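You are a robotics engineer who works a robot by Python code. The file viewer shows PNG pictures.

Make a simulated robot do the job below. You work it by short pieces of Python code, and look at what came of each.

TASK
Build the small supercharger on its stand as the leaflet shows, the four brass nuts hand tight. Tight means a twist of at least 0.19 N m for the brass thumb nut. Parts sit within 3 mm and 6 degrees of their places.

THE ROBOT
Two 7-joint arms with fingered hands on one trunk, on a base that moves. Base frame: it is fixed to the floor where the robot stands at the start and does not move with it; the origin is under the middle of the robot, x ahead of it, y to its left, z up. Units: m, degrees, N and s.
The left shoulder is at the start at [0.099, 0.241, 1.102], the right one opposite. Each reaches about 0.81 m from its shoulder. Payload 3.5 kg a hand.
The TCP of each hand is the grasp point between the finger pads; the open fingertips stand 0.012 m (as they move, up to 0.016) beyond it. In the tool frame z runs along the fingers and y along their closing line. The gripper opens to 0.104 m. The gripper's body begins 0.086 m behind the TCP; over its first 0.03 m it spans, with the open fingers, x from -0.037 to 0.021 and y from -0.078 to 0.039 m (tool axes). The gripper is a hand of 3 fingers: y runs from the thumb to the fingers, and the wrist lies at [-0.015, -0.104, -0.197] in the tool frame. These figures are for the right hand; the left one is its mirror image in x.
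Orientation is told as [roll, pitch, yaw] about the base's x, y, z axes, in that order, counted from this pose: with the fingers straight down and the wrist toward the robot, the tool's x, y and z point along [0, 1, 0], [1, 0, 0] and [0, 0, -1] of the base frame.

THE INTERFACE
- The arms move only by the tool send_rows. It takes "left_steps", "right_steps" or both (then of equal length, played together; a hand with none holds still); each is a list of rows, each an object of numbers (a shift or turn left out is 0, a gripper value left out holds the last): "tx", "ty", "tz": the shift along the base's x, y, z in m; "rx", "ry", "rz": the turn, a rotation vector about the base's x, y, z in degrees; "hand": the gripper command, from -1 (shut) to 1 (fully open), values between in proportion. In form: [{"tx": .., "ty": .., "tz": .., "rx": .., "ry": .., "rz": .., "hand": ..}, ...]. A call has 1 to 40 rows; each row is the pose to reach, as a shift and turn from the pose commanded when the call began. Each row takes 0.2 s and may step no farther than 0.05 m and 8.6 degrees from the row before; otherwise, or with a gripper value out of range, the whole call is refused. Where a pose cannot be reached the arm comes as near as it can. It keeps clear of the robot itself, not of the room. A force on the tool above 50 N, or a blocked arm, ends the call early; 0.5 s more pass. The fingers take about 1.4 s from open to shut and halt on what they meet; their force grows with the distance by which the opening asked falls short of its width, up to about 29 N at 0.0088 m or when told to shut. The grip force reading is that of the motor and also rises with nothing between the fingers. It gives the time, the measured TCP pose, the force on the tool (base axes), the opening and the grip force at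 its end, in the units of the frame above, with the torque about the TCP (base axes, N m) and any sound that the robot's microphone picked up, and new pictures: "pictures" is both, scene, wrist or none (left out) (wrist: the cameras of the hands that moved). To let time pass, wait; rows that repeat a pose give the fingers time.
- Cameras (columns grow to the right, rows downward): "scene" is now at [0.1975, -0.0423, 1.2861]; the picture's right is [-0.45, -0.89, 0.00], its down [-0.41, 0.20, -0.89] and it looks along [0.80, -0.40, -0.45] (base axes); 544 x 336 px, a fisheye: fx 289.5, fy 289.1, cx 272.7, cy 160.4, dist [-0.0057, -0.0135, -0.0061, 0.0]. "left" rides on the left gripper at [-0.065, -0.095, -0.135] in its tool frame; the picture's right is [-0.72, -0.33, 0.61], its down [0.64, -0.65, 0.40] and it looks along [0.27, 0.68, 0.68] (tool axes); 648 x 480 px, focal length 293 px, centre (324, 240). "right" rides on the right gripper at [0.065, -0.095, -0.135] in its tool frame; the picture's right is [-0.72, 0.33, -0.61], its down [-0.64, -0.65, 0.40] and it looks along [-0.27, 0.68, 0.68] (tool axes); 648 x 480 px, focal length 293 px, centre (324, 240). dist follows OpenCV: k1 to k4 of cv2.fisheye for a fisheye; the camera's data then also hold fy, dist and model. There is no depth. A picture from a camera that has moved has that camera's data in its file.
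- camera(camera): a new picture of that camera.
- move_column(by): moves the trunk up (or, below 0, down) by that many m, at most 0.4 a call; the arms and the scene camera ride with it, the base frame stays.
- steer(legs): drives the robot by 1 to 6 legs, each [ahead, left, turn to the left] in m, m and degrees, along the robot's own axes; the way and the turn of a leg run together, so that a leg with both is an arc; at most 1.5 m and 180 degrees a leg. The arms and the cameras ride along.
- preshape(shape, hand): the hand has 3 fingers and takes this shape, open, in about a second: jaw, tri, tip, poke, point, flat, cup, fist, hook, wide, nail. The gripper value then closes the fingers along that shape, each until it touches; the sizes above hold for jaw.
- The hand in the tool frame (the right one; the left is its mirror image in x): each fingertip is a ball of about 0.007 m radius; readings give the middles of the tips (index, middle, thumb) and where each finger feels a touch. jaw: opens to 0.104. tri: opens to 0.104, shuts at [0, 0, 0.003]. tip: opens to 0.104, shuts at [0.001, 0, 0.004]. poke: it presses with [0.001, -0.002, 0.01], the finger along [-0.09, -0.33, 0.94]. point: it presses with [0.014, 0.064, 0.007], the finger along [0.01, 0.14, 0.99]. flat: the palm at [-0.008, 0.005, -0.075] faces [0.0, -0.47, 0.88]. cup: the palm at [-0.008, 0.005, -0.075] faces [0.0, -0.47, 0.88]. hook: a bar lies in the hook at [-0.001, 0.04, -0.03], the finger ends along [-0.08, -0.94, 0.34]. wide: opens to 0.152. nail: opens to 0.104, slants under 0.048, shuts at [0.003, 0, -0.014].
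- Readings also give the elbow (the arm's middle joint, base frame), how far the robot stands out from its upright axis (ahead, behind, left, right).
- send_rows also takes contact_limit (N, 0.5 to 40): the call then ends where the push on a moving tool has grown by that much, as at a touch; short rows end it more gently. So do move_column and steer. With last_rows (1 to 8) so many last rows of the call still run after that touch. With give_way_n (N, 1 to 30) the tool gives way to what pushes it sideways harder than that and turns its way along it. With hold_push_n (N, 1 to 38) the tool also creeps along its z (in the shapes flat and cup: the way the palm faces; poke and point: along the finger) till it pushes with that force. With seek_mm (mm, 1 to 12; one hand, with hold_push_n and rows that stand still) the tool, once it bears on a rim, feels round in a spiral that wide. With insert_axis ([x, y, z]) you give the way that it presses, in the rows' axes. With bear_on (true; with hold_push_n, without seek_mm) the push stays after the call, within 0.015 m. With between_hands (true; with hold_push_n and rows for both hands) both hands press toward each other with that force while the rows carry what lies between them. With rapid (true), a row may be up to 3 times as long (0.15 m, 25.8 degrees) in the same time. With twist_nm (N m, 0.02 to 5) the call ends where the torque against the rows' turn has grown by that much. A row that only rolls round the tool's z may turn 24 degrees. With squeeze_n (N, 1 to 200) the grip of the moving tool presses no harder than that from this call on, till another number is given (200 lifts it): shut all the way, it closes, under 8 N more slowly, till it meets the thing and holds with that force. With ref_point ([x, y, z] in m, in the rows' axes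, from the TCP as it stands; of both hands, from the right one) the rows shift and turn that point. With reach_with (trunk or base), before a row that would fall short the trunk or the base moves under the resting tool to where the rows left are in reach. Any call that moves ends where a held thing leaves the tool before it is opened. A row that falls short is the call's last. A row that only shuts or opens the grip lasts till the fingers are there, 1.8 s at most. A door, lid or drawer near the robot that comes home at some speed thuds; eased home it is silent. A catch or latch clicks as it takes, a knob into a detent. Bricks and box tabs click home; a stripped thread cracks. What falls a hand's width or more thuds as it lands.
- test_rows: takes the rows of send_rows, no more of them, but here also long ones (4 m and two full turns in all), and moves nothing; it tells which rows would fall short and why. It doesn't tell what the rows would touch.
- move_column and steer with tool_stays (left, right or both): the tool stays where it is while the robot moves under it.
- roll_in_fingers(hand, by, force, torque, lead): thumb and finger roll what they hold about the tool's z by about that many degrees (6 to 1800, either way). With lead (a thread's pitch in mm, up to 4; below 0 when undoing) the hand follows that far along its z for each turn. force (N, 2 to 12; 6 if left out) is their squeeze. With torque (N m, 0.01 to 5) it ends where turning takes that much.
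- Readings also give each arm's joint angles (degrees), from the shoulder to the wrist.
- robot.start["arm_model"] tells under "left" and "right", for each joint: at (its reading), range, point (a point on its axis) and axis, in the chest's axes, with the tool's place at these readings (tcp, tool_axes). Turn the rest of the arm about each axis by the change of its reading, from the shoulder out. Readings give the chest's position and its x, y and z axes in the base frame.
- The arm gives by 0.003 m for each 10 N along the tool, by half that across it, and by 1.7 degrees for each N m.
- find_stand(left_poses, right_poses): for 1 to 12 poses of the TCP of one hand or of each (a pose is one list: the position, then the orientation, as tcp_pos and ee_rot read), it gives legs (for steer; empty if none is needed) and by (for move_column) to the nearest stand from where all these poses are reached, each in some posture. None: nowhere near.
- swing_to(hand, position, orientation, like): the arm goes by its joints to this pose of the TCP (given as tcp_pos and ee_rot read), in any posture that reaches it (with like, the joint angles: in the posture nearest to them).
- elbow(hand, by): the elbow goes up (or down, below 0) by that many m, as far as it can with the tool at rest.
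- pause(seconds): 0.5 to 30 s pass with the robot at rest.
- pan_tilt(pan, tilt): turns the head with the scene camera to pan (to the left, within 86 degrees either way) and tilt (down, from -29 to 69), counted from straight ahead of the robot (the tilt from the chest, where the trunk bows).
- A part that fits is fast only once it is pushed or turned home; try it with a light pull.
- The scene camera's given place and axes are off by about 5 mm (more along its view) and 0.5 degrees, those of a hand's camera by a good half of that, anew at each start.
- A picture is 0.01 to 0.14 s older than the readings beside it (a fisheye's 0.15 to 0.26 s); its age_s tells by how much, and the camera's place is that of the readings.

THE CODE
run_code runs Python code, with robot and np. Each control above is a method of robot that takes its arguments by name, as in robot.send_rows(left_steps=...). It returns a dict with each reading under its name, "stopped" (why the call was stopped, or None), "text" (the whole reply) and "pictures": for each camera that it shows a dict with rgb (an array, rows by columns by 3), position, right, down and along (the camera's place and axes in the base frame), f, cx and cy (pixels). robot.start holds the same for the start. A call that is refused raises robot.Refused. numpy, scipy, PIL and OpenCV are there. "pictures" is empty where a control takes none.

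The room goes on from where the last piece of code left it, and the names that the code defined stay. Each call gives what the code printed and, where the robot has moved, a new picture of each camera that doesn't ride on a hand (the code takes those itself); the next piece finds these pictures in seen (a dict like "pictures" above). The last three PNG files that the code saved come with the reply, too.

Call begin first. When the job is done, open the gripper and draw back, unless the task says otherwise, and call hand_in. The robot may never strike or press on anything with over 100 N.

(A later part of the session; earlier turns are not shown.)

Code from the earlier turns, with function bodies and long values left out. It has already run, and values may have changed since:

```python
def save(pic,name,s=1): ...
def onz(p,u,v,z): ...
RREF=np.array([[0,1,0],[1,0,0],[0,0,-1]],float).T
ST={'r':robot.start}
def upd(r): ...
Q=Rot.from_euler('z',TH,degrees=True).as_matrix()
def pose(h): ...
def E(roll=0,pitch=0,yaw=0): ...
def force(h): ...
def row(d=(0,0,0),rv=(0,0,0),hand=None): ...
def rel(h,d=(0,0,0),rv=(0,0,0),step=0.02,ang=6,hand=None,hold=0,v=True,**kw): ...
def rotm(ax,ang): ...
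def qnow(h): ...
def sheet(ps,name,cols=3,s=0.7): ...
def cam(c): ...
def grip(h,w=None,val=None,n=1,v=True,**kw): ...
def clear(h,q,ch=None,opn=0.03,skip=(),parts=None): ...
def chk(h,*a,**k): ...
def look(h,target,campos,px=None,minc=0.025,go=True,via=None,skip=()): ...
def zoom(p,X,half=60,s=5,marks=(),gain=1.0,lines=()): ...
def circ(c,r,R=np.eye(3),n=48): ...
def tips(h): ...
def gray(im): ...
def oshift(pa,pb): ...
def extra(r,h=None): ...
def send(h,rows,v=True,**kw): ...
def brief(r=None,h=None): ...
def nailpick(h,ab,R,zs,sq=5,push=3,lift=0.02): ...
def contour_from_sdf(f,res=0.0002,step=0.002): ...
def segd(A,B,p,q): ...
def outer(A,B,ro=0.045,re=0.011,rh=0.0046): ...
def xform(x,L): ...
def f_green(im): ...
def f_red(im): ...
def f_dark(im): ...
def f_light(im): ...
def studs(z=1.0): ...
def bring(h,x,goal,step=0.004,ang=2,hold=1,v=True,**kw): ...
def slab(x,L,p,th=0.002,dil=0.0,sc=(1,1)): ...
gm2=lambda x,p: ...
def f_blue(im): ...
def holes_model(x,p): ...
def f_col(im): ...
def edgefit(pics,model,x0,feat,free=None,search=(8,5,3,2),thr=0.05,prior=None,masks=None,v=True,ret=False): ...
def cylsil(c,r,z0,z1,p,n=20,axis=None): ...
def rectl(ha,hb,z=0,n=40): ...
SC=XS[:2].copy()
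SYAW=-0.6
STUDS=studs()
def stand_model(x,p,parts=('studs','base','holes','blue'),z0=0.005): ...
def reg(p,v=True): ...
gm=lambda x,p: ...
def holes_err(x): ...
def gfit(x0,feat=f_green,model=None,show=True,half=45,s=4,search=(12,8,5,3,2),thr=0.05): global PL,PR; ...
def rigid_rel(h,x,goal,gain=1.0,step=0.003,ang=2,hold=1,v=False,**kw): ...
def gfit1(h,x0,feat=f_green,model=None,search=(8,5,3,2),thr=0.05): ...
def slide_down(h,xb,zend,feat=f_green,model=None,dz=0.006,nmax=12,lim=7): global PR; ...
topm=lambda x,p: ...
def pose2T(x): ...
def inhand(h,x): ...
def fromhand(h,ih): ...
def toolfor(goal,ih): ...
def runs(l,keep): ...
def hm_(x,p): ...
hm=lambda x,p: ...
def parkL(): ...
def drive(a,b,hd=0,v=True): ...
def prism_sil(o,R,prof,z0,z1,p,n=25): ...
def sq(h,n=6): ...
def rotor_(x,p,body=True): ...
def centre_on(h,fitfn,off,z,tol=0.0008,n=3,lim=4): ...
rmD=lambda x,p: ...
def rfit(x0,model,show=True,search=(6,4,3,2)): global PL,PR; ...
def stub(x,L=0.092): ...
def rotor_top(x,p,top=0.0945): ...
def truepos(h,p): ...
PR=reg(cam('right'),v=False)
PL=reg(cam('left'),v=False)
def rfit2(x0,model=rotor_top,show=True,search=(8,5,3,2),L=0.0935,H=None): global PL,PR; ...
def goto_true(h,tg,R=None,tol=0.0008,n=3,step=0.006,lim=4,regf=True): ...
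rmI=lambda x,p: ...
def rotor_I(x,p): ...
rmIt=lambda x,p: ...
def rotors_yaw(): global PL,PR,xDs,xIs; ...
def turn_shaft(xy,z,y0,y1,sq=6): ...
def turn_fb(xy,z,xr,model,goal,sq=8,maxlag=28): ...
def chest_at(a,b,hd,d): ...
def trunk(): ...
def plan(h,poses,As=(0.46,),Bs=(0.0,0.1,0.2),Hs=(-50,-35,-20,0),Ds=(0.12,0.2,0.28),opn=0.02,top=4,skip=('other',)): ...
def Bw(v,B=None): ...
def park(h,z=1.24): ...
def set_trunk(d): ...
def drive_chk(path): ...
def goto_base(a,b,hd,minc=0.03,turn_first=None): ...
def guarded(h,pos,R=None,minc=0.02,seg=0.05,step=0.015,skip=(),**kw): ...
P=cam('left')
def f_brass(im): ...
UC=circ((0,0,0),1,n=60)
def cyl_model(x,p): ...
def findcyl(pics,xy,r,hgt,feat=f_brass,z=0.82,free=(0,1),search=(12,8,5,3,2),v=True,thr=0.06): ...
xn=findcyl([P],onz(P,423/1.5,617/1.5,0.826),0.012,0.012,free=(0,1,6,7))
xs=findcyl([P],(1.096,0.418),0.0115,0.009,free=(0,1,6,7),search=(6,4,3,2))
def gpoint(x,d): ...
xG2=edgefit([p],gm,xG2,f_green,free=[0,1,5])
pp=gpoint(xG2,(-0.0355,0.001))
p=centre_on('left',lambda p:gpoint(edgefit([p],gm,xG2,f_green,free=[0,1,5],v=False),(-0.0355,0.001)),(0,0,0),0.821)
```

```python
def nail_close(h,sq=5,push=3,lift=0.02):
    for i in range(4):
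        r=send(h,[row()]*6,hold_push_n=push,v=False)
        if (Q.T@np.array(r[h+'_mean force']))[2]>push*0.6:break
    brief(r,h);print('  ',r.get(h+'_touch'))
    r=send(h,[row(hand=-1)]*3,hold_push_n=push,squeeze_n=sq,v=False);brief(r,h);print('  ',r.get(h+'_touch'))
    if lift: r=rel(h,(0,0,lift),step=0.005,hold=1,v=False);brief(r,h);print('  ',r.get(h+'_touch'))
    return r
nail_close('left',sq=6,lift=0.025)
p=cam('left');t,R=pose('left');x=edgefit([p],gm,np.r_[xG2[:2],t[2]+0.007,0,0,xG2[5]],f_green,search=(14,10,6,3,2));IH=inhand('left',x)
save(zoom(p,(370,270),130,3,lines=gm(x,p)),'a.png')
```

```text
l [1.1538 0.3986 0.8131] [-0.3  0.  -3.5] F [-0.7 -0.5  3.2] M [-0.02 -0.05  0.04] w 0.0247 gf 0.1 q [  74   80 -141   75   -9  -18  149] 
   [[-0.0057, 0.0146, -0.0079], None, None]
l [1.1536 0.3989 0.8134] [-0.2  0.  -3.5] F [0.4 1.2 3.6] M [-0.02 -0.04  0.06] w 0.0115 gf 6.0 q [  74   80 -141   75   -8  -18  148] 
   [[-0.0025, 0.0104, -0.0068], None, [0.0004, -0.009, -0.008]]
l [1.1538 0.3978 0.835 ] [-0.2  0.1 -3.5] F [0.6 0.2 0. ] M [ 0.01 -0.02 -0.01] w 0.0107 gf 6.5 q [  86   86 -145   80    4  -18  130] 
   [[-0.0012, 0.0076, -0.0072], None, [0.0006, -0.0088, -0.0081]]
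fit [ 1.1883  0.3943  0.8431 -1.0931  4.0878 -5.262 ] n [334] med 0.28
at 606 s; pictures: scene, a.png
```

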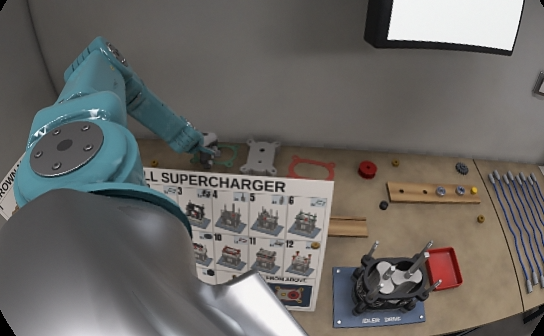

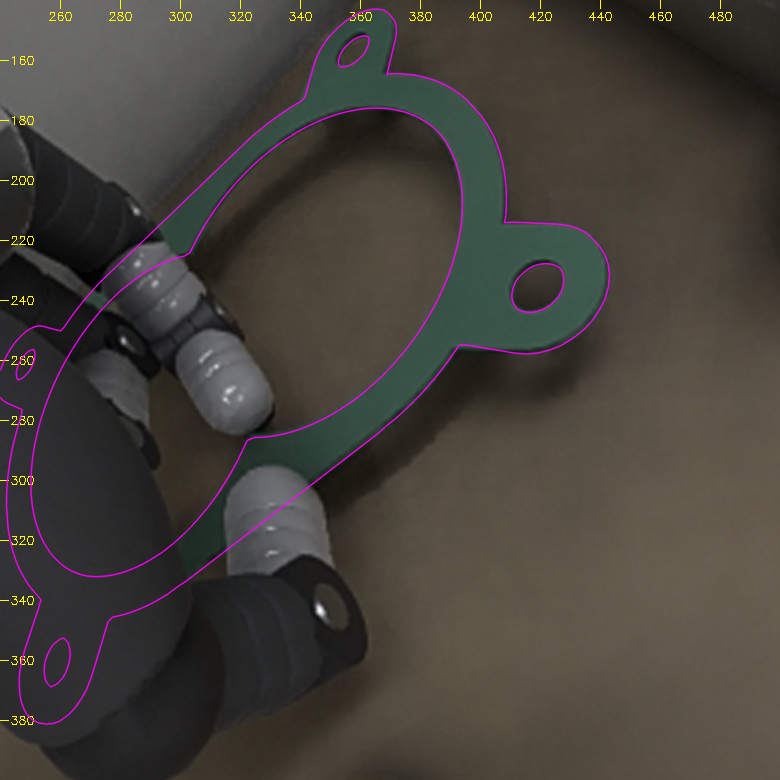

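```python
guarded('left',(1.13,0.39,1.17),E(0,0,-10),step=0.012,seg=0.09)
guarded('left',(1.02,0.30,1.18),E(0,0,-45),step=0.012,seg=0.15)
goto_base(0.30,0.10,0,minc=0.05,turn_first=False)
guarded('left',(0.78,0.25,1.20),E(0,0,0),step=0.015,seg=0.3)
goto_base(0.28,-0.14,0,minc=0.05)
set_trunk(0.12)
r=upd(robot.pan_tilt(pan=5,tilt=45))
print(ST['r']['left_width'],ST['r'].get('left_touch'))
g=np.r_[SC,1.04,0,0,SYAW];t,R=toolfor(g,IH)
guarded('left',t+[0,0,0.04],R,step=0.012,seg=0.3)
guarded('left',t,R,step=0.012,minc=0.005)
r=upd(robot.preshape(shape='jaw',hand='right'));grip('right',0.005,v=False)
look('right',(0.78,-0.058,1.0),(0.665,-0.19,1.11))
REG=dict(parts=('studs','blue'),z0=0.085)
xb=gfit(fromhand('left',IH),show=False)
sheet([zoom(p,xb[:3],120,3,lines=gm(xb,p)) for p in(PR,PL)],'a.png',2,1)
```

```text
l [1.1297 0.389  1.1678] [-0.1  0.2 -9.8] F [-0.6  0.2  0.3] M [ 0.02  0.03 -0.02] w 0.0107 gf 3.0 q [ 83 119 -74 109  77 -64  35] 
   clear [(0.087, 'wall', 'palm'), (0.211, 'leaf', 'fore')]
l [1.0221 0.3004 1.1792] [  0.5   0.  -44.8] F [ 0.5 -0.5 -0.1] M [-0.   -0.02 -0.01] w 0.0107 gf 2.9 q [ 89 124 -73 128  93 -62  12] 
   clear [(0.13, 'leaf', 'thumb'), (0.197, 'monitor', 'palm')]
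base [0.3023 0.0996 1.4   ] (0.073, 'leaf', 'fing', 'left')
l [0.7773 0.2513 1.203 ] [0.3 0.  0. ] F [-0.7 -0.5 -0.6] M [-0.01  0.03  0.02] w 0.0106 gf 3.1 q [ 91  39 -70 115  61 -96  68] 
   clear [(0.141, 'leaf', 'fing'), (0.159, 'chest', 'fore')]
base [ 0.2722 -0.1425  0.9   ] (0.143, 'leaf', 'fing', 'left')
trunk 0.12 None
0.0106 [[-0.0018, 0.0066, -0.0085], None, [-0.0021, -0.0091, -0.0072]]
l [ 0.7469 -0.0566  1.0679] [ 0.7 -4.   1.1] F [-0.  -0.2 -0.8] M [0.01 0.03 0.03] w 0.0106 gf 3.4 q [  83   27  -69  121   44 -106   78] 
   clear [(0.04, 'shaft', 'fing'), (0.073, 'studs', 'thumb')]
l [ 0.7461 -0.058   1.0304] [ 0.7 -4.   1.1] F [ 0.1 -0.5  0. ] M [ 0.02 -0.03 -0.02] w 0.0106 gf 4.0 q [  80   28  -73  122   40 -102   80] 
   clear [(0.019, 'shaft', 'fing'), (0.048, 'studs', 'thumb')]
look [ 0.7817 -0.1649  0.979 ] [ 20. -10.  18.] (0.033, 'other', 'cam') [ 49.2  28.7 -48.2 113.4  36.5 -68.4  48.5]
reg right [ 0.2 -1.3  0.6] 0.25 321
reg left [-0.5 -1.4  0.6] 0.36 276
fit [ 0.7811 -0.0609  1.0397 -4.6407 -2.4572 -4.8918] n [453] med 0.37
fit [ 0.7817 -0.0609  1.0395 -4.2347 -2.7483 -4.638 ] n [341] med 0.41
fit [ 0.7812 -0.0609  1.0398 -4.6371 -2.4484 -4.8488] n [454, 340] med 0.4
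[[4.8, -0.4, 33.3], [4.5, -6.6, 36.9], [-4.5, -5.8, 46.2], [-4.1, 0.4, 42.6]]
at 645 s; pictures: scene, a.png
```

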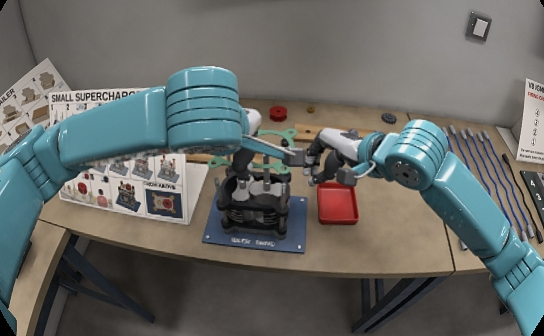

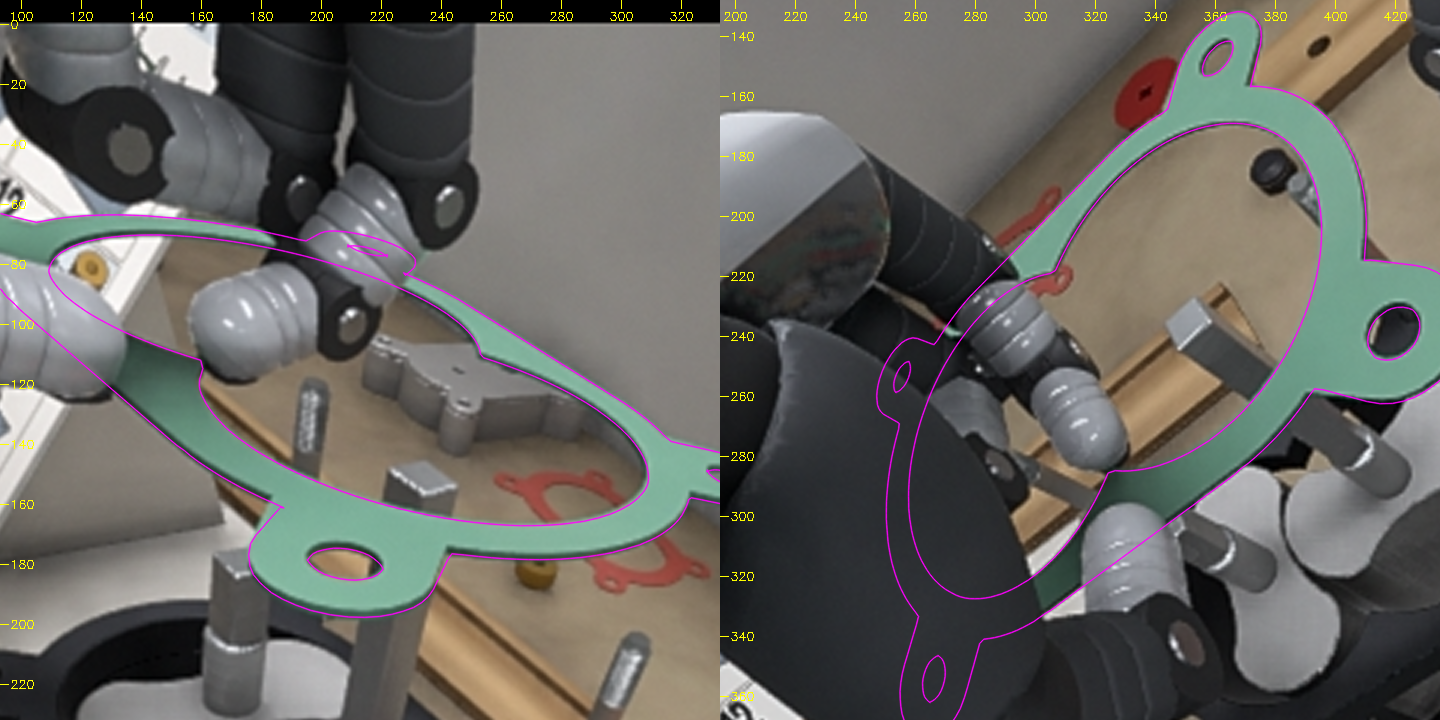

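```python
def servo_on(h,xb,z,feat,model,tol=0.8,n=5,thr=0.05,yaw=None):
    g=np.r_[SC,z,0,0,SYAW if yaw is None else yaw]
    for i in range(n):
        r=rigid_rel(h,xb,g)
        if r['stopped']:return xb,False
        global PR,PL
        PR=reg(cam('right'),v=False);PL=reg(cam('left'),v=False)
        xb,med,nn=edgefit([PR,PL],model,g,feat,search=(7,5,3,2),thr=thr,v=False,ret=True);e=holes_err(np.r_[xb[:5],xb[5]-(g[5]-SYAW)]);print(xb,round(med,2),nn,np.abs(e[:,:2]).max())
        if np.abs(e[:,:2]).max()<tol and np.abs(xb[3:5]).max()<1.2:return xb,True
    return xb,False
xb,ok=servo_on('left',xb,1.012,f_green,gm,tol=1.5,n=3)
xb,ok=servo_on('left',xb,1.0035,f_green,gm)
if ok:
    g=np.r_[SC,0.996,0,0,SYAW];rigid_rel('left',xb,g,step=0.0015,v=True);xb=gfit(g,search=(6,4,3,2),show=False)
sheet([zoom(p,xb[:3],120,3) for p in(PR,PL)],'a.png',2,1)
```

```text
[ 0.7818 -0.0579  1.0128  0.0053 -0.0818 -0.8038] 0.37 774 1.0
[ 0.7805 -0.0571  1.0031  0.1369  0.0682 -0.2415] 0.35 772 1.0
[ 0.7806 -0.0574  1.0022  0.1728  0.2008 -0.7041] 0.46 774 0.5
l [ 0.7458 -0.0561  0.9898] [ 5.7 -2.   5. ] F [-0.5  0.3  0.2] M [0.03 0.02 0.  ] w 0.0106 gf 3.2 q [  78   24  -78  117   36 -105   82] 
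   > left_touch: [[-0.0023, 0.0077, -0.0077], -, [-0.0023, -0.009, -0.0076]] | left joints allow a turn about the tool's z of: [230.0, -110.0] | stops so far: 1
reg right [-0.3 -0.9  0.9] 0.32 303
reg left [ 0.3 -1.7  0.5] 0.37 245
fit [ 0.7816 -0.0568  0.9964  0.3973 -0.3558 -0.7949] n [411] med 0.34
fit [ 0.7806 -0.0577  0.9972  0.6851  0.2795 -0.587 ] n [310] med 0.3
fit [ 0.781  -0.0575  0.9968  0.199   0.0362 -0.8798] n [411, 320] med 0.4
[[0.3, 0.5, -2.9], [0.3, 0.1, -3.0], [-0.3, 0.1, -3.4], [-0.3, 0.5, -3.3]]
at 650 s; pictures: scene, a.png
```

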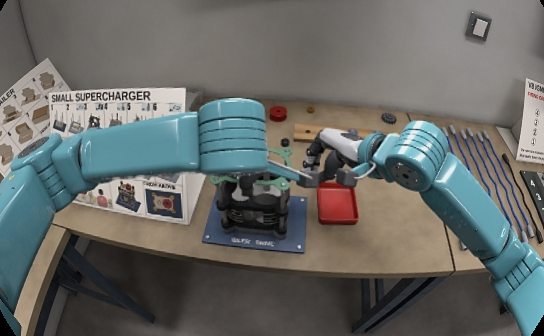

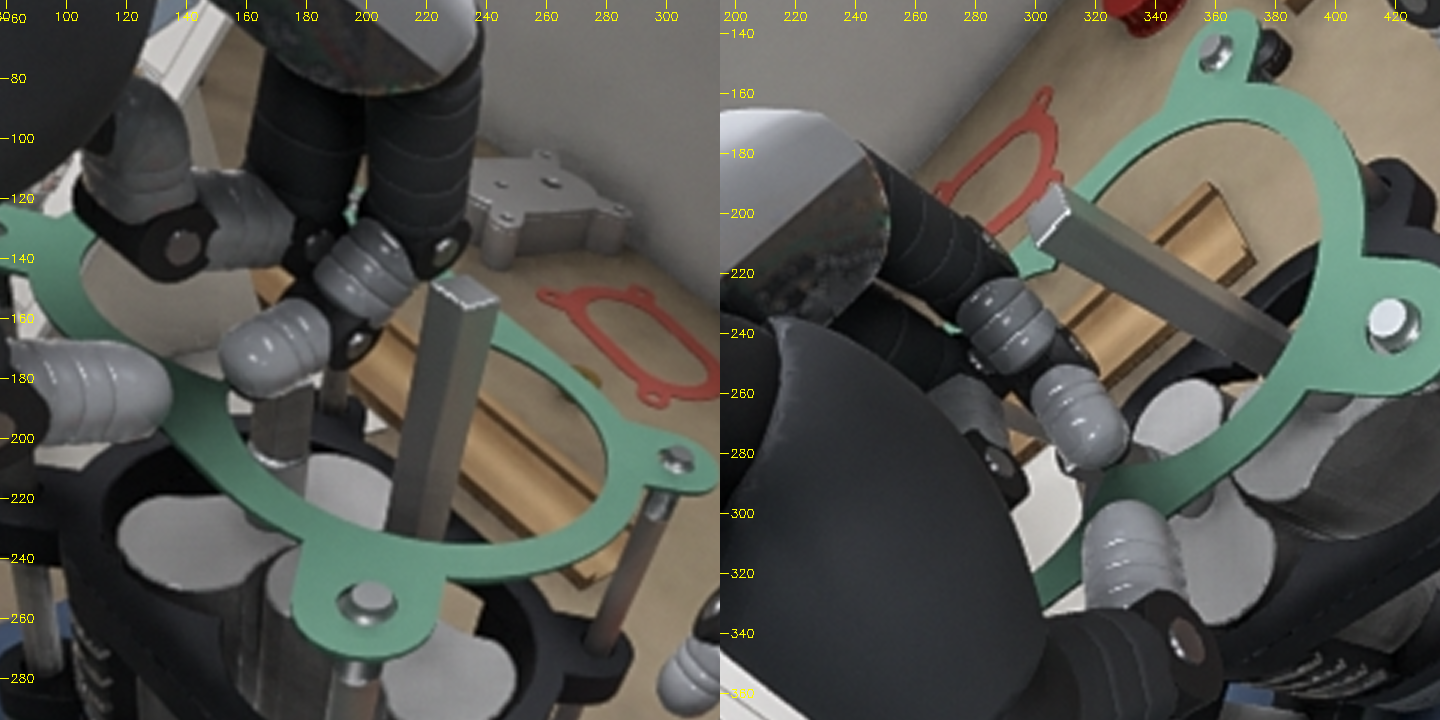

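```python
xb=slide_down('left',xb,0.958,nmax=8)
r=grip('left',0.022,v=False)
rel('left',(0,0,0.09),step=0.012,contact_limit=4)
xb=gfit(np.r_[SC,0.931,0,0,SYAW],search=(6,4,3,2),show=False)
sheet([zoom(p,xb[:3],120,3,lines=gm(xb,p)) for p in(PR,PL)],'a.png',2,1)
```

```text
[-1.7 -0. ] 0.9921 [ 0.8  0.5 -0.6] [-1.1 -0.2  0.7] 0.0106
[-1.1 -1. ] 0.9876 [ 0.9 -0.5 -0.2] [-2.4  0.5  0.6] 0.0103
[-1.9 -1.1] 0.9854 [ 1.1  1.1 -0.1] [-7.5  1.2  6.4] 0.0111
[-1.6 -0.8] 0.9852 [ 0.8  1.  -0.1] [-9.2 -0.9 16.3] 0.0124
l [ 0.7514 -0.0541  1.0569] [ 5.4 -2.   4.9] F [ 0.2 -0.9 -0.2] M [-0.03  0.01 -0.02] w 0.0225 gf 0.1 q [  90   25  -78  116   49 -106   83] 
   > left joints allow a turn about the tool's z of: [220.0, -120.0] | stops so far: 1
reg right [-0.3 -0.9  1.2] 0.31 337
reg left [ 1.4 -1.1  0.9] 0.32 298
fit [ 0.7819 -0.0562  0.9267  0.7539  0.6326 -0.2036] n [92] med 0.22
fit [ 0.7823 -0.0578  0.925   1.724   0.7818  0.3066] n [148] med 0.31
fit [ 0.7806 -0.0567  0.9262 -0.6095 -1.5784 -1.3191] n [83, 145] med 0.33
[[0.4, 1.6, -75.5], [0.3, 0.6, -73.2], [-1.1, 0.6, -72.0], [-1.1, 1.6, -74.3]]
at 661 s; pictures: scene, a.png
```

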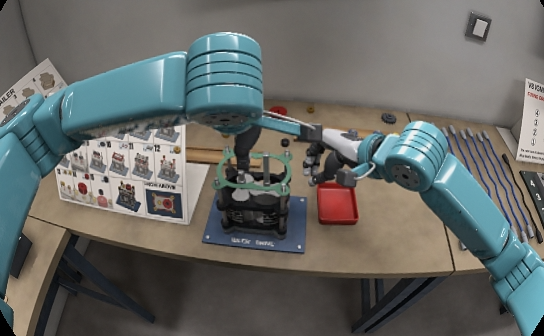

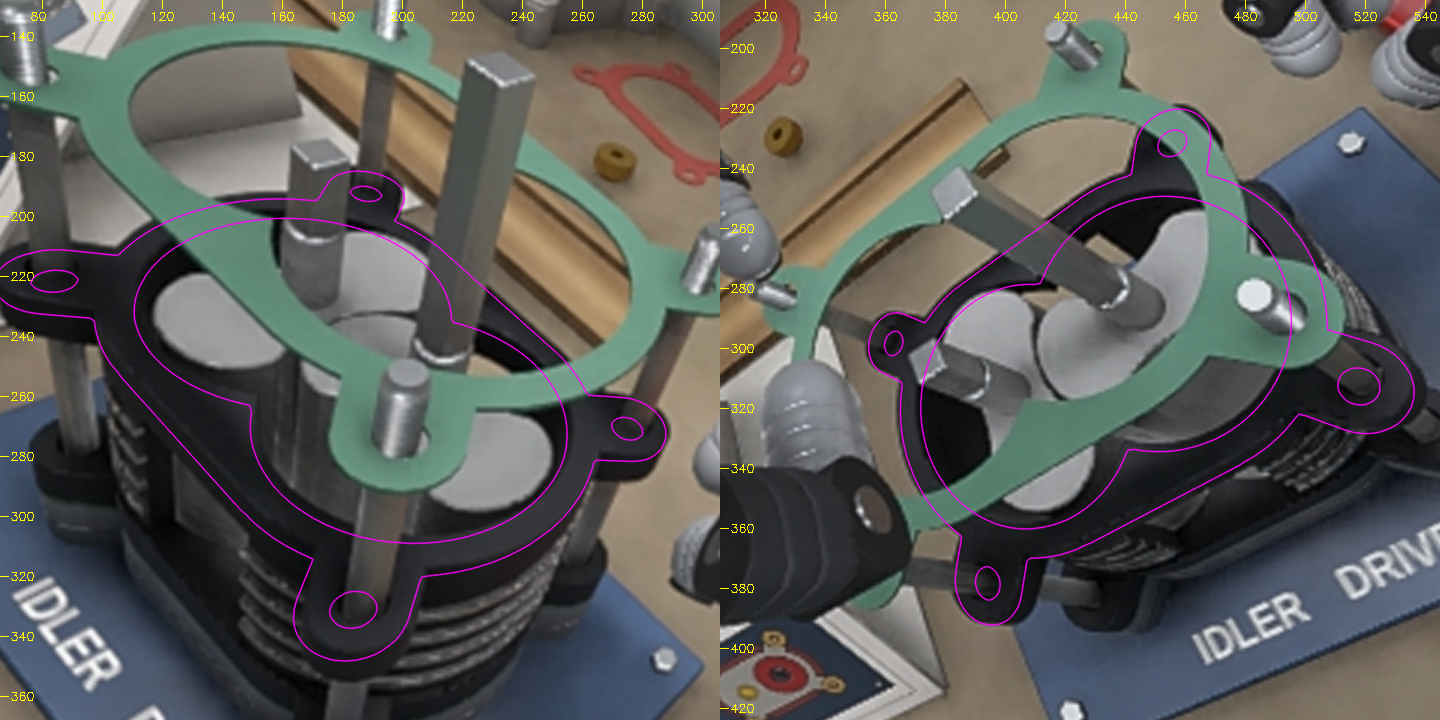

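```python
xb=gfit(np.r_[SC,0.985,0,0,SYAW],search=(6,4,3,2),show=False)
sheet([zoom(PR,np.r_[STUDS[i][:2],0.987],22,8) for i in(0,3,2)]+[zoom(PL,np.r_[STUDS[i][:2],0.987],22,8) for i in(3,2,1)],'a.png',3,1)
```

```text
reg right [-0.3 -0.9  1.2] 0.31 338
reg left [ 1.4 -1.1  0.9] 0.32 299
fit [ 0.7823 -0.0578  0.9821  0.051  -0.2699 -0.6805] n [527] med 0.31
fit [ 0.782  -0.0584  0.9825  0.1302 -0.13   -0.635 ] n [470] med 0.35
fit [ 0.782  -0.0582  0.9825 -0.0699 -0.1845 -0.7626] n [526, 471] med 0.35
[[1.1, -0.3, -17.7], [1.1, -0.5, -17.4], [0.8, -0.5, -17.3], [0.8, -0.3, -17.5]]
at 661 s; pictures: a.png
```

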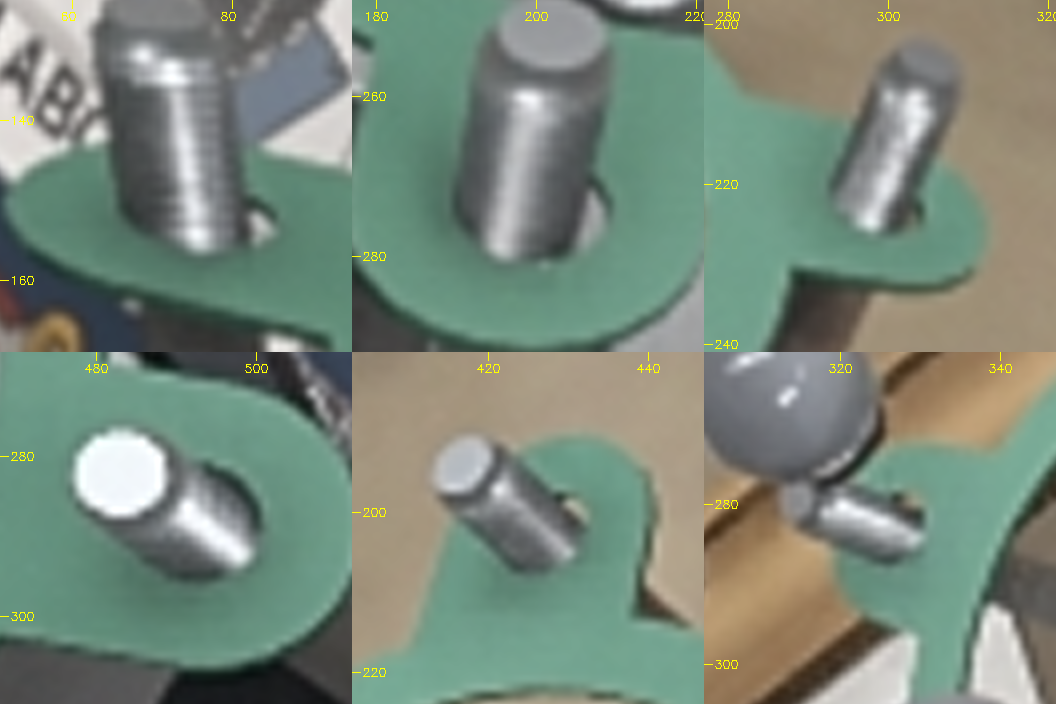

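```python
r=upd(robot.preshape(shape='tip',hand='left'));grip('left',0.003,v=False)
goto_true('left',np.r_[SC+[-0.005,0.002],1.05],E(0,0,0),n=1,lim=None)
goto_true('left',np.r_[SC+[-0.005,0.002],0.988],E(0,0,0),n=2)
def gstate(z1,z0,feat=f_green,model=None):
    global PR
    PR=reg(cam('right'),v=False)
    a=edgefit([PR],model or gm,np.r_[SC,z1,0,0,SYAW],feat,search=(4,3,2),v=False,ret=True);b=edgefit([PR],model or gm,np.r_[SC,z0,0,0,SYAW],feat,search=(4,3,2),v=False,ret=True)
    return a,b
for i in range(10):
    r=rel('left',(-0.0015,0,0),step=0.0005,hold=1,v=False)
    a,b=gstate(0.9825,0.931);print(pose('left')[0],force('left').round(1),((a[0][:2]-SC)*1000).round(1),a[2],b[2])
    if b[2]>a[2] or force('left')[0]>3:break
save(zoom(PR,np.r_[SC,0.96],130,3),'a.png')
```

```text
goto err [25.6 -3.3 -5.1] 0
  goto err [-0.5 -1.2  0. ] 1
[ 0.7771 -0.0564  0.99  ] [-0.5 -0.1 -1.3] [ 1.2 -0.1] 459 94
[ 0.7748 -0.0563  0.9885] [0.7 0.3 0.2] [ 1.2 -0.1] 449 90
[ 0.7734 -0.0576  0.9889] [-0.4  0.3 -0.5] [ 1.2 -0.1] 444 96
[ 0.7702 -0.0579  0.9893] [-0.5 -0.8 -0.5] [-2.  -1.2] 318 87
[ 0.7705 -0.0566  0.988 ] [ 0.3 -0.5 -0.5] [5.9 8.5] 51 343
at 677 s; pictures: scene, a.png
```

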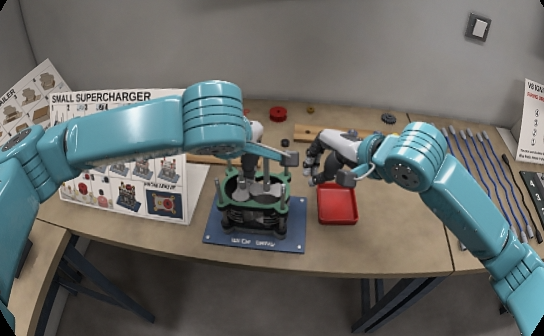

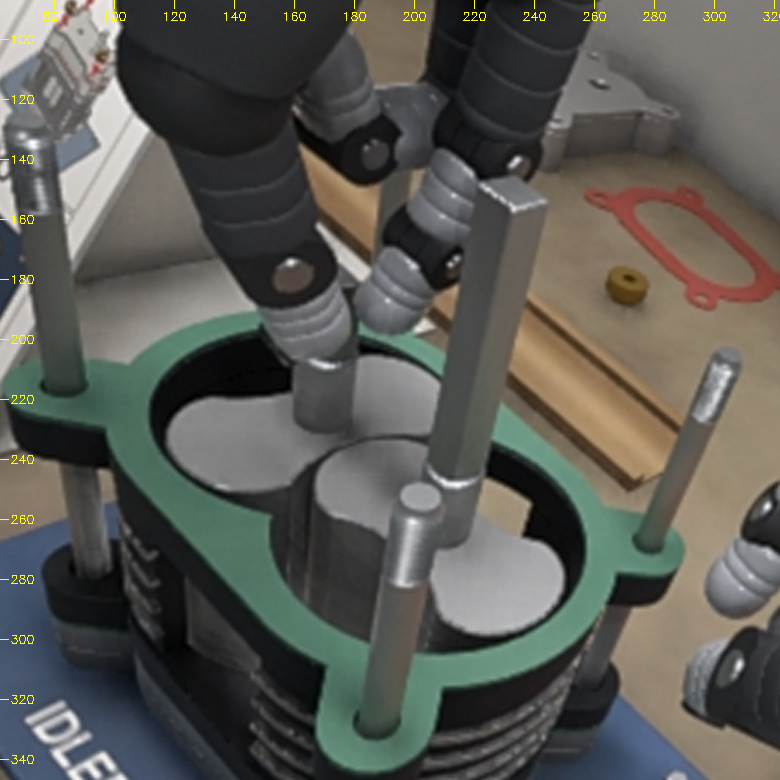

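```python
rel('left',(0,0,0.07),step=0.012,v=False,hold=1)
xb=gfit(np.r_[SC,0.931,0,0,SYAW],search=(4,3,2),show=False)
def RL(roll=0,pitch=0,yaw=0): return rotm([0,0,1],np.radians(yaw))@rotm([1,0,0],np.radians(roll))@rotm([0,1,0],np.radians(pitch))@RREF
for th in(20,28):
    print(th);o=plan('left',[((1.0225,0.5325,0.835),RL(-th,0,-0.6)),((1.04,0.545,1.0),RL(-th,0,-0.6)),((1.04,0.54,1.15),RL(-th,0,-0.6))],Bs=(0.12,0.18,0.24),Hs=(-45,-30,-15,0),opn=0.052,top=3)
print('wide');o=plan('left',[((1.0225,0.5325,0.82),RL(0,0,-90.6)),((1.04,0.545,1.15),RL(0,0,-90.6))],Bs=(0.12,0.18,0.24),Hs=(-45,-30,-15,0),opn=0.076,top=3)
```

```text
reg right [-0.3 -0.9  0.9] 0.25 348
reg left [ 0.7 -1.   0.5] 0.23 327
fit [ 0.7799 -0.0589  0.9321  0.0554 -0.472  -0.6553] n [379] med 0.45
fit [ 0.7792 -0.0587  0.9335 -1.4083  0.3832 -0.9472] n [481] med 0.54
fit [ 0.7798 -0.0587  0.9321  0.037  -0.5253 -0.6922] n [372, 475] med 0.5
[[-1.1, -0.9, -68.2], [-1.1, -1.0, -67.5], [-1.3, -1.0, -67.6], [-1.3, -0.9, -68.3]]
20
(-3.0, (0.46, 0.12, -45, 0.28), (-0.013, 'leaf', 'cam'), 23) [[-5, 65, -94, 33, 81, 49, 78], [-8, 100, -94, 73, 85, 52, 71], [-11, 124, -97, 88, 79, 59, 80]]
(-3.0, (0.46, 0.12, -30, 0.28), (-0.013, 'leaf', 'cam'), 26) [[16, 64, -81, 36, 38, 32, 88], [16, 97, -75, 74, 35, 23, 95], [9, 121, -67, 89, 29, 27, 111]]
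(-3.0, (0.46, 0.12, -15, 0.12), (-0.013, 'leaf', 'cam'), 30) [[37, 85, -67, 79, 134, -18, -22], [50, 96, -57, 87, 115, -39, 1], [58, 93, -33, 84, 103, -69, 13]]
28
(14.0, (0.46, 0.12, -30, 0.2), (0.004, 'leaf', 'cam'), 20) [[23, 81, -92, 55, 49, 38, 87], [26, 107, -81, 77, 27, 33, 109], [19, 127, -69, 85, 20, 41, 126]]
(14.0, (0.46, 0.12, -15, 0.2), (0.004, 'leaf', 'cam'), 26) [[21, 61, -41, 48, 138, -35, -43], [26, 84, -43, 71, 133, -36, -18], [33, 94, -32, 79, 122, -51, 1]]
(14.0, (0.46, 0.12, 0, 0.12), (0.004, 'leaf', 'cam'), 40) [[49, 56, -54, 59, 111, -40, -17], [67, 65, -55, 69, 103, -56, 1], [87, 63, -53, 67, 97, -75, 11]]
wide
(41.0, (0.46, 0.24, -30, 0.2), (0.031, 'mailer', 'thumb'), 23) [[32, 68, -64, 49, 141, -59, -113], [48, 94, -39, 75, 128, -87, -77]]
(np.float64(40.9), (0.46, 0.24, -15, 0.12), (0.031, 'mailer', 'thumb'), 20) [[79, 61, -106, 59, 143, -59, -103], [120, 65, -101, 61, 130, -95, -73]]
(np.float64(37.3), (0.46, 0.24, -30, 0.12), (0.031, 'mailer', 'thumb'), 13) [[41, 85, -72, 72, 146, -54, -107], [54, 92, -23, 74, 122, -102, -68]]
at 679 s; pictures: scene
```

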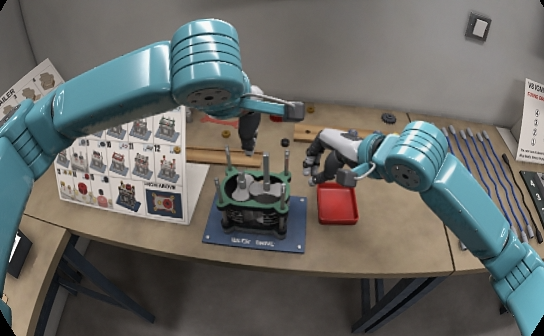

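```python
PZ=[((1.04,0.545,1.15),RL(0,0,-80)),((1.0225,0.5325,0.84),RL(0,0,-90.6)),((1.078,0.5325,0.84),RL(0,0,-90.6)),((1.078,0.54,0.92),RL(-10,0,-45)),((1.078,0.5325,0.835),RL(-18,0,-0.6)),((1.09,0.54,1.15),RL(-18,0,-0.6))]
o=plan('left',PZ,Bs=(0.18,0.24),Hs=(-45,-35,-25,-15),Ds=(0.12,0.2),opn=0.04,top=4)
```

```text
(np.float64(46.8), (0.46, 0.24, -25, 0.12), (0.038, 'leaf', 'cam'), 18) [[84, 86, -50, 77, 116, -97, -56], [56, 80, -79, 72, 136, -58, -99], [61, 68, -77, 49, 133, -70, -102], [65, 87, -78, 78, 129, -46, -46], [57, 87, -89, 91, 65, -12, 55], [77, 97, -52, 97, 92, -68, 32]]
(np.float64(45.7), (0.46, 0.24, -15, 0.12), (0.038, 'leaf', 'cam'), 15) [[91, 66, -54, 68, 110, -100, -56], [56, 62, -63, 63, 117, -69, -91], [67, 46, -63, 30, 113, -80, -102], [63, 68, -64, 70, 112, -56, -39], [56, 72, -77, 84, 71, -23, 41], [88, 76, -57, 90, 84, -73, 33]]
(np.float64(39.5), (0.46, 0.24, -45, 0.12), (0.038, 'leaf', 'cam'), 3) [[82, 123, -63, 81, 131, -93, -68], [108, 115, -131, 77, 135, -61, -105], [112, 101, -144, 59, 152, -64, -114], [90, 119, -110, 82, 138, -47, -59], [85, 116, -128, 94, 148, -2, -29], [46, 144, -70, 100, 150, -35, -6]]
(np.float64(39.5), (0.46, 0.24, -35, 0.12), (0.038, 'leaf', 'cam'), 3) [[78, 106, -54, 81, 126, -93, -62], [79, 95, -114, 76, 151, -54, -109], [78, 83, -115, 57, 158, -62, -113], [83, 103, -102, 82, 137, -44, -54], [54, 100, -99, 94, 148, 3, -22], [27, 139, -53, 100, 161, -30, -10]]
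at 679 s; pictures: none, as the robot has not moved
```

```python
OBSR=(pose('right'),qnow('right'))
park('right',1.22);park('left',1.22)
goto_base(0.33,0.20,-22)
goto_base(0.455,0.22,-22)
r=upd(robot.pan_tilt(pan=50,tilt=45))
grip('left',0.034)
guarded('left',(1.04,0.56,1.15),RL(0,0,-80),seg=0.12,step=0.03)
guarded('left',(1.025,0.545,0.92),RL(0,0,-90.6))
PLATE=contour_from_sdf(lambda A,B:outer(A,B)&(np.hypot(A,abs(B)-0.024)>0.016))
def plate_(x,p,th=0.018):
    o,R=pose2T(x);top=np.r_[o+R[:,2]*th,x[3:6]]
    return xform(top,PLATE)+slab(x,[PLATE[int(np.argmax([len(l) for l in PLATE]))]],p,th)
P=cam('left')
xP=edgefit([P],lambda x,p:plate_(x,p,x[6]),[1.0225,0.5325,0.82,0,0,-0.6,0.018],f_col,free=[0,1,5,6],search=(6,4,3,2),thr=0.08)
save(zoom(P,(400,330),150,3,lines=plate_(xP,P,xP[6]),gain=1.3),'a.png')
```

```text
base [  0.3275   0.2022 -22.4   ] (0.145, 'leaf', 'fing', 'left')
base [  0.4561   0.2193 -22.3   ] (0.115, 'leaf', 'fing', 'left')
w 0.0315 gf 0.0 tips [[-0.0001, 0.0235, 0.004], [0.0088, -0.0041, -0.047], [0.0004, -0.0234, 0.0025]] {}
l [1.0442 0.5625 1.1499] [  0.    0.5 -80.1] F [ 0.1 -0.1 -0.1] M [ 0.02 -0.02  0.04] w 0.0317 gf 0.0 q [  88   79  -52   66  111 -103  -63] 
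   clear [(0.145, 'leaf', 'fing'), (0.172, 'wall', 'wrist')]
l [1.023  0.5433 0.9195] [  0.   -0.2 -91. ] F [-0.3  0.2 -0.7] M [0.   0.   0.01] w 0.0317 gf 0.0 q [ 58  81 -67  70 128 -72 -92] 
   clear [(0.078, 'leaf', 'fing'), (0.108, 'mailer', 'fore')]
fit [ 1.0248  0.533   0.82    0.      0.     -0.6861  0.0147] n [788] med 0.23
at 706 s; pictures: scene, a.png
```

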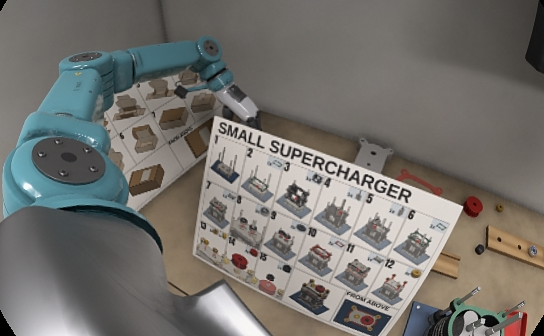

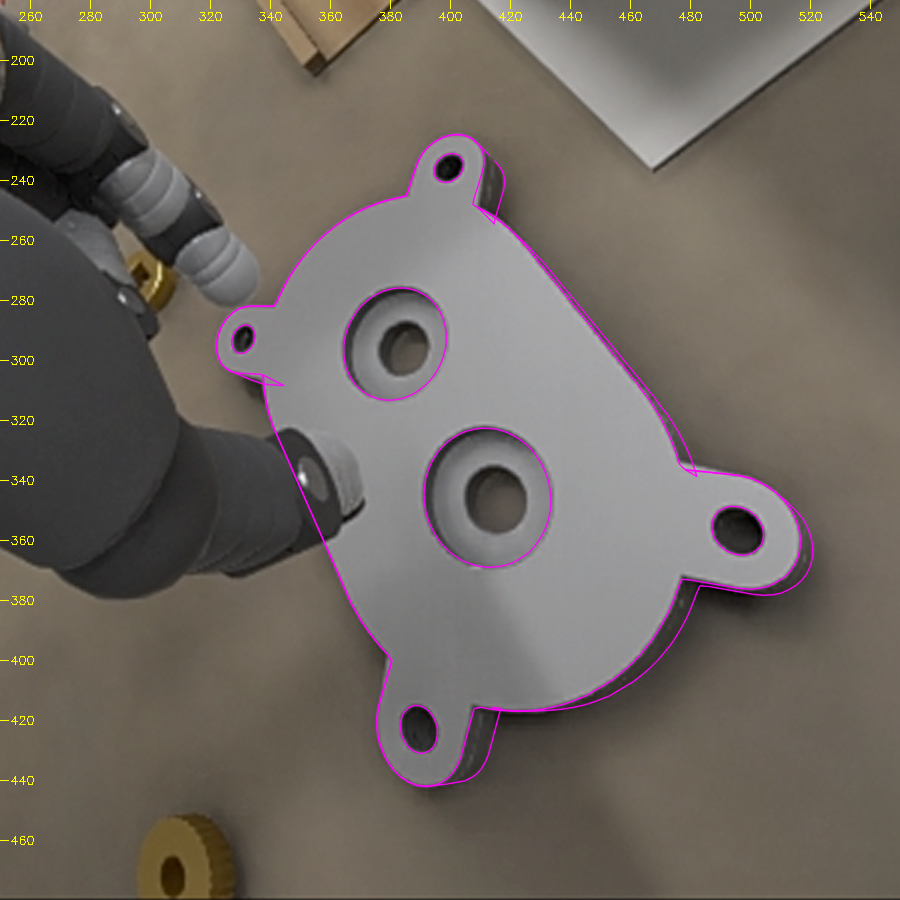

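```python
PT=0.0143;pm=lambda x,p:plate_(x,p,PT);xP=xP[:6]
for pos,ro in(((1.077,0.533),-10),((1.077,0.533),-14),((1.085,0.515),-10)):
    print(pos,ro,chk('left',np.r_[pos,0.832],RL(ro,0,-0.6),0.052))
grip('left',0.034,v=False)
guarded('left',np.r_[xP[:2],0.86],RL(0,0,-90.7))
centre_on('left',lambda p:edgefit([p],pm,xP,f_col,free=[0,1],search=(5,3,2),thr=0.08,v=False),(0,0,0),0.848,tol=0.0012,n=2)
r=rel('left',(0,0,-0.0125),step=0.002,contact_limit=2.5)
r=rel('left',(0.057,0,0),step=0.003,contact_limit=10,hold=1)
P=cam('left');xP=edgefit([P],pm,np.r_[pose('left')[0][:2]-[0.005,0],xP[2:]],f_col,free=[0,1,5],search=(12,8,5,3,2),thr=0.08)
save(zoom(P,(360,330),150,3,lines=pm(xP,P),gain=1.3),'a.png')
```

```text
(1.077, 0.533) -10 ((0.016, 'leaf', 'cam'), 0.0002, array([ 52.,  82., -80.,  88.,  56., -21.,  56.]))
(1.077, 0.533) -14 ((0.021, 'leaf', 'cam'), 0.0002, array([ 55.,  82., -85.,  86.,  67., -16.,  48.]))
(1.085, 0.515) -10 ((0.017, 'leaf', 'cam'), 0.0002, array([ 54.,  80., -80.,  88.,  54., -23.,  58.]))
l [1.0261 0.5336 0.8602] [ -0.3  -0.1 -90.6] F [-0.7 -1.   0.6] M [-0.03  0.01 -0.02] w 0.0317 gf 0.1 q [ 53  76 -68  64 130 -67 -98] 
   clear [(0.071, 'leaf', 'fing'), (0.086, 'mailer', 'fore')]
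  d [ -2.8  -1.5 -12.2]
  d [ 0.2 -0.1 -0.7]
l [1.0216 0.5332 0.8344] [ -0.2  -0.1 -90.6] F [-0.2  0.   0.5] M [0.06 0.02 0.02] w 0.0322 gf 0.1 q [  55   74  -75   63  134  -64 -101] 
   > left_touch: [-, -, [0.0023, -0.0301, 0.0066]] | left joints allow a turn about the tool's z of: [90.0, -40.0] | stops so far: 1
l [1.0795 0.5324 0.8368] [ -0.2  -0.1 -90.6] F [-1.   0.3  0.7] M [-0.    0.01  0.01] w 0.034 gf 0.0 q [  63   58  -73   32  129  -78 -108] 
   > left_touch: [[0.0033, 0.0228, 0.0101], -, [0.0054, -0.0256, 0.0075]] | left joints allow a turn about the tool's z of: [0.0, -50.0] | stops so far: 1
fit [ 1.0761  0.5326  0.82    0.      0.     -1.1847] n [600] med 0.33
at 715 s; pictures: scene, a.png
```

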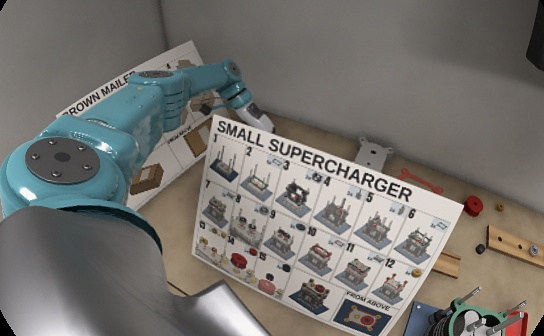

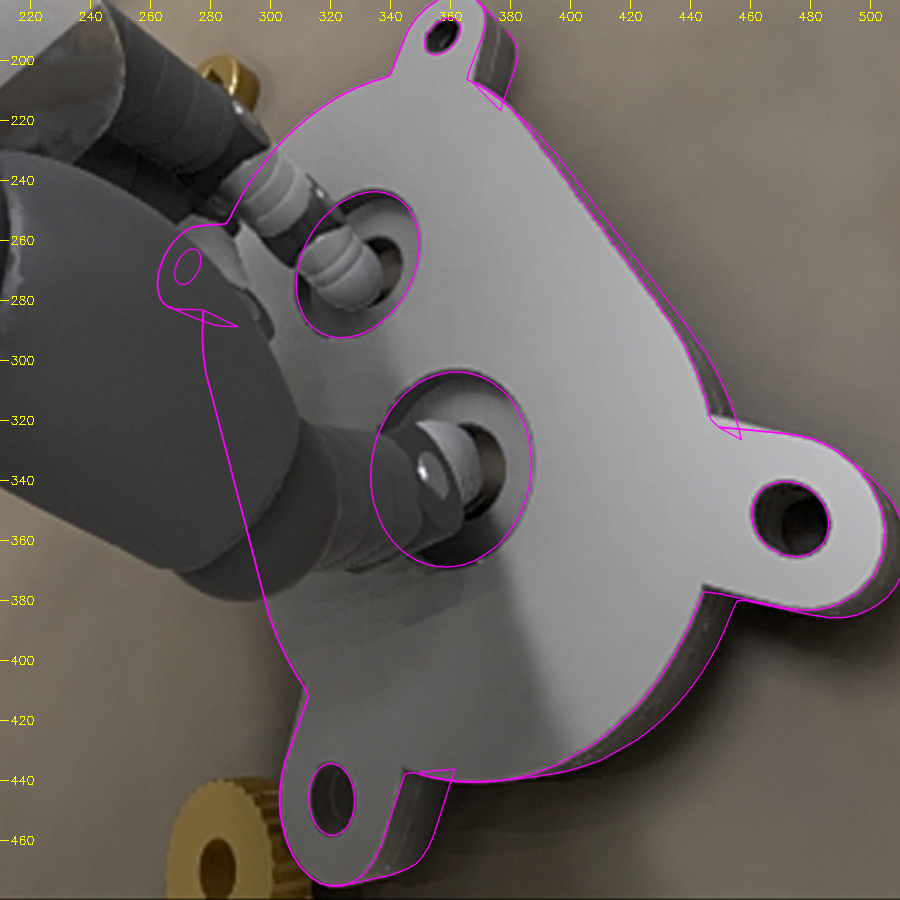

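```python
rel('left',(-0.003,0,0.04),step=0.008,v=False)
guarded('left',(1.08,0.55,0.93),RL(0,0,-70))
r=upd(robot.preshape(shape='jaw',hand='left'));grip('left',val=1,v=False)
guarded('left',(1.11,0.55,0.93),RL(-10,0,-1.2))
guarded('left',np.r_[xP[:2]+[0,0.002],0.87],RL(-10,0,-1.2))
fitP=lambda p:edgefit([p],pm,xP,f_col,free=[0,1],search=(5,3,2),thr=0.08,v=False)
# aim: middle of the three fingertips 3 mm left of the plate's centre
p=centre_on('left',lambda p:fitP(p)[:2]+[0,0.002],(0.001,0,0.0035),0.85,tol=0.001,n=3)
r=rel('left',(0,0,-0.0205),step=0.002,contact_limit=2.5);print(tips('left'))
P=cam('left');xP=fitP(P);print(xP)
save(zoom(P,(360,310),150,3,gain=1.3),'a.png')
```

```text
l [1.0787 0.5494 0.9309] [  0.1   0.4 -69.8] F [-0.1  0.1  0.4] M [ 0.01  0.   -0.01] w 0.0352 gf 0.0 q [ 65  79 -70  65 126 -64 -75] 
   clear [(0.103, 'leaf', 'cam'), (0.11, 'mailer', 'fore')]
l [1.1111 0.5496 0.9279] [-10.1   0.   -0.9] F [ 0.5  0.3 -0.2] M [ 0.01  0.03 -0.01] w 0.0956 gf 0.0 q [ 62  87 -73  88  78 -35  32] 
   clear [(0.079, 'leaf', 'fore'), (0.084, 'wall', 'fing')]
l [1.0747 0.5357 0.8718] [-9.9  0.  -1.4] F [-0.2 -0.4 -0.3] M [-0.01  0.01  0.  ] w 0.0956 gf 0.0 q [ 55  88 -78  94  63 -25  49] 
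   clear [(0.041, 'leaf', 'cam'), (0.104, 'mailer', 'fing')]
  d [  0.7  -1.8 -21.8]
  d [-0.3 -2.1  0. ]
  d [ 1.7 -0.4  0.6]
l [1.0778 0.5319 0.8326] [-10.1  -0.1  -0.8] F [1.  0.3 0.4] M [ 0.03 -0.01  0.03] w 0.0955 gf 0.0 q [ 51  83 -79  89  56 -22  55] STOP stopped in row 11 (left hand): the force on the tool changed by as much as was asked; the commanded pose now lies on the row's line, as far along as the tool got
   > left_touch: [-, [0.0147, 0.062, 0.0115], -] | left joints allow a turn about the tool's z of: [0.0, -140.0] | stops so far: 1 | stopped in row 11 (left hand): the force on the tool changed by as much as was asked; the commanded pose now lies on the row's line, as far along as the tool got
[[1.1365 0.5248 0.8308]
 [1.1366 0.5403 0.8271]
 [1.0173 0.5323 0.8317]]
[ 1.0746  0.5319  0.82    0.      0.     -1.1847]
at 732 s; pictures: scene, a.png
```

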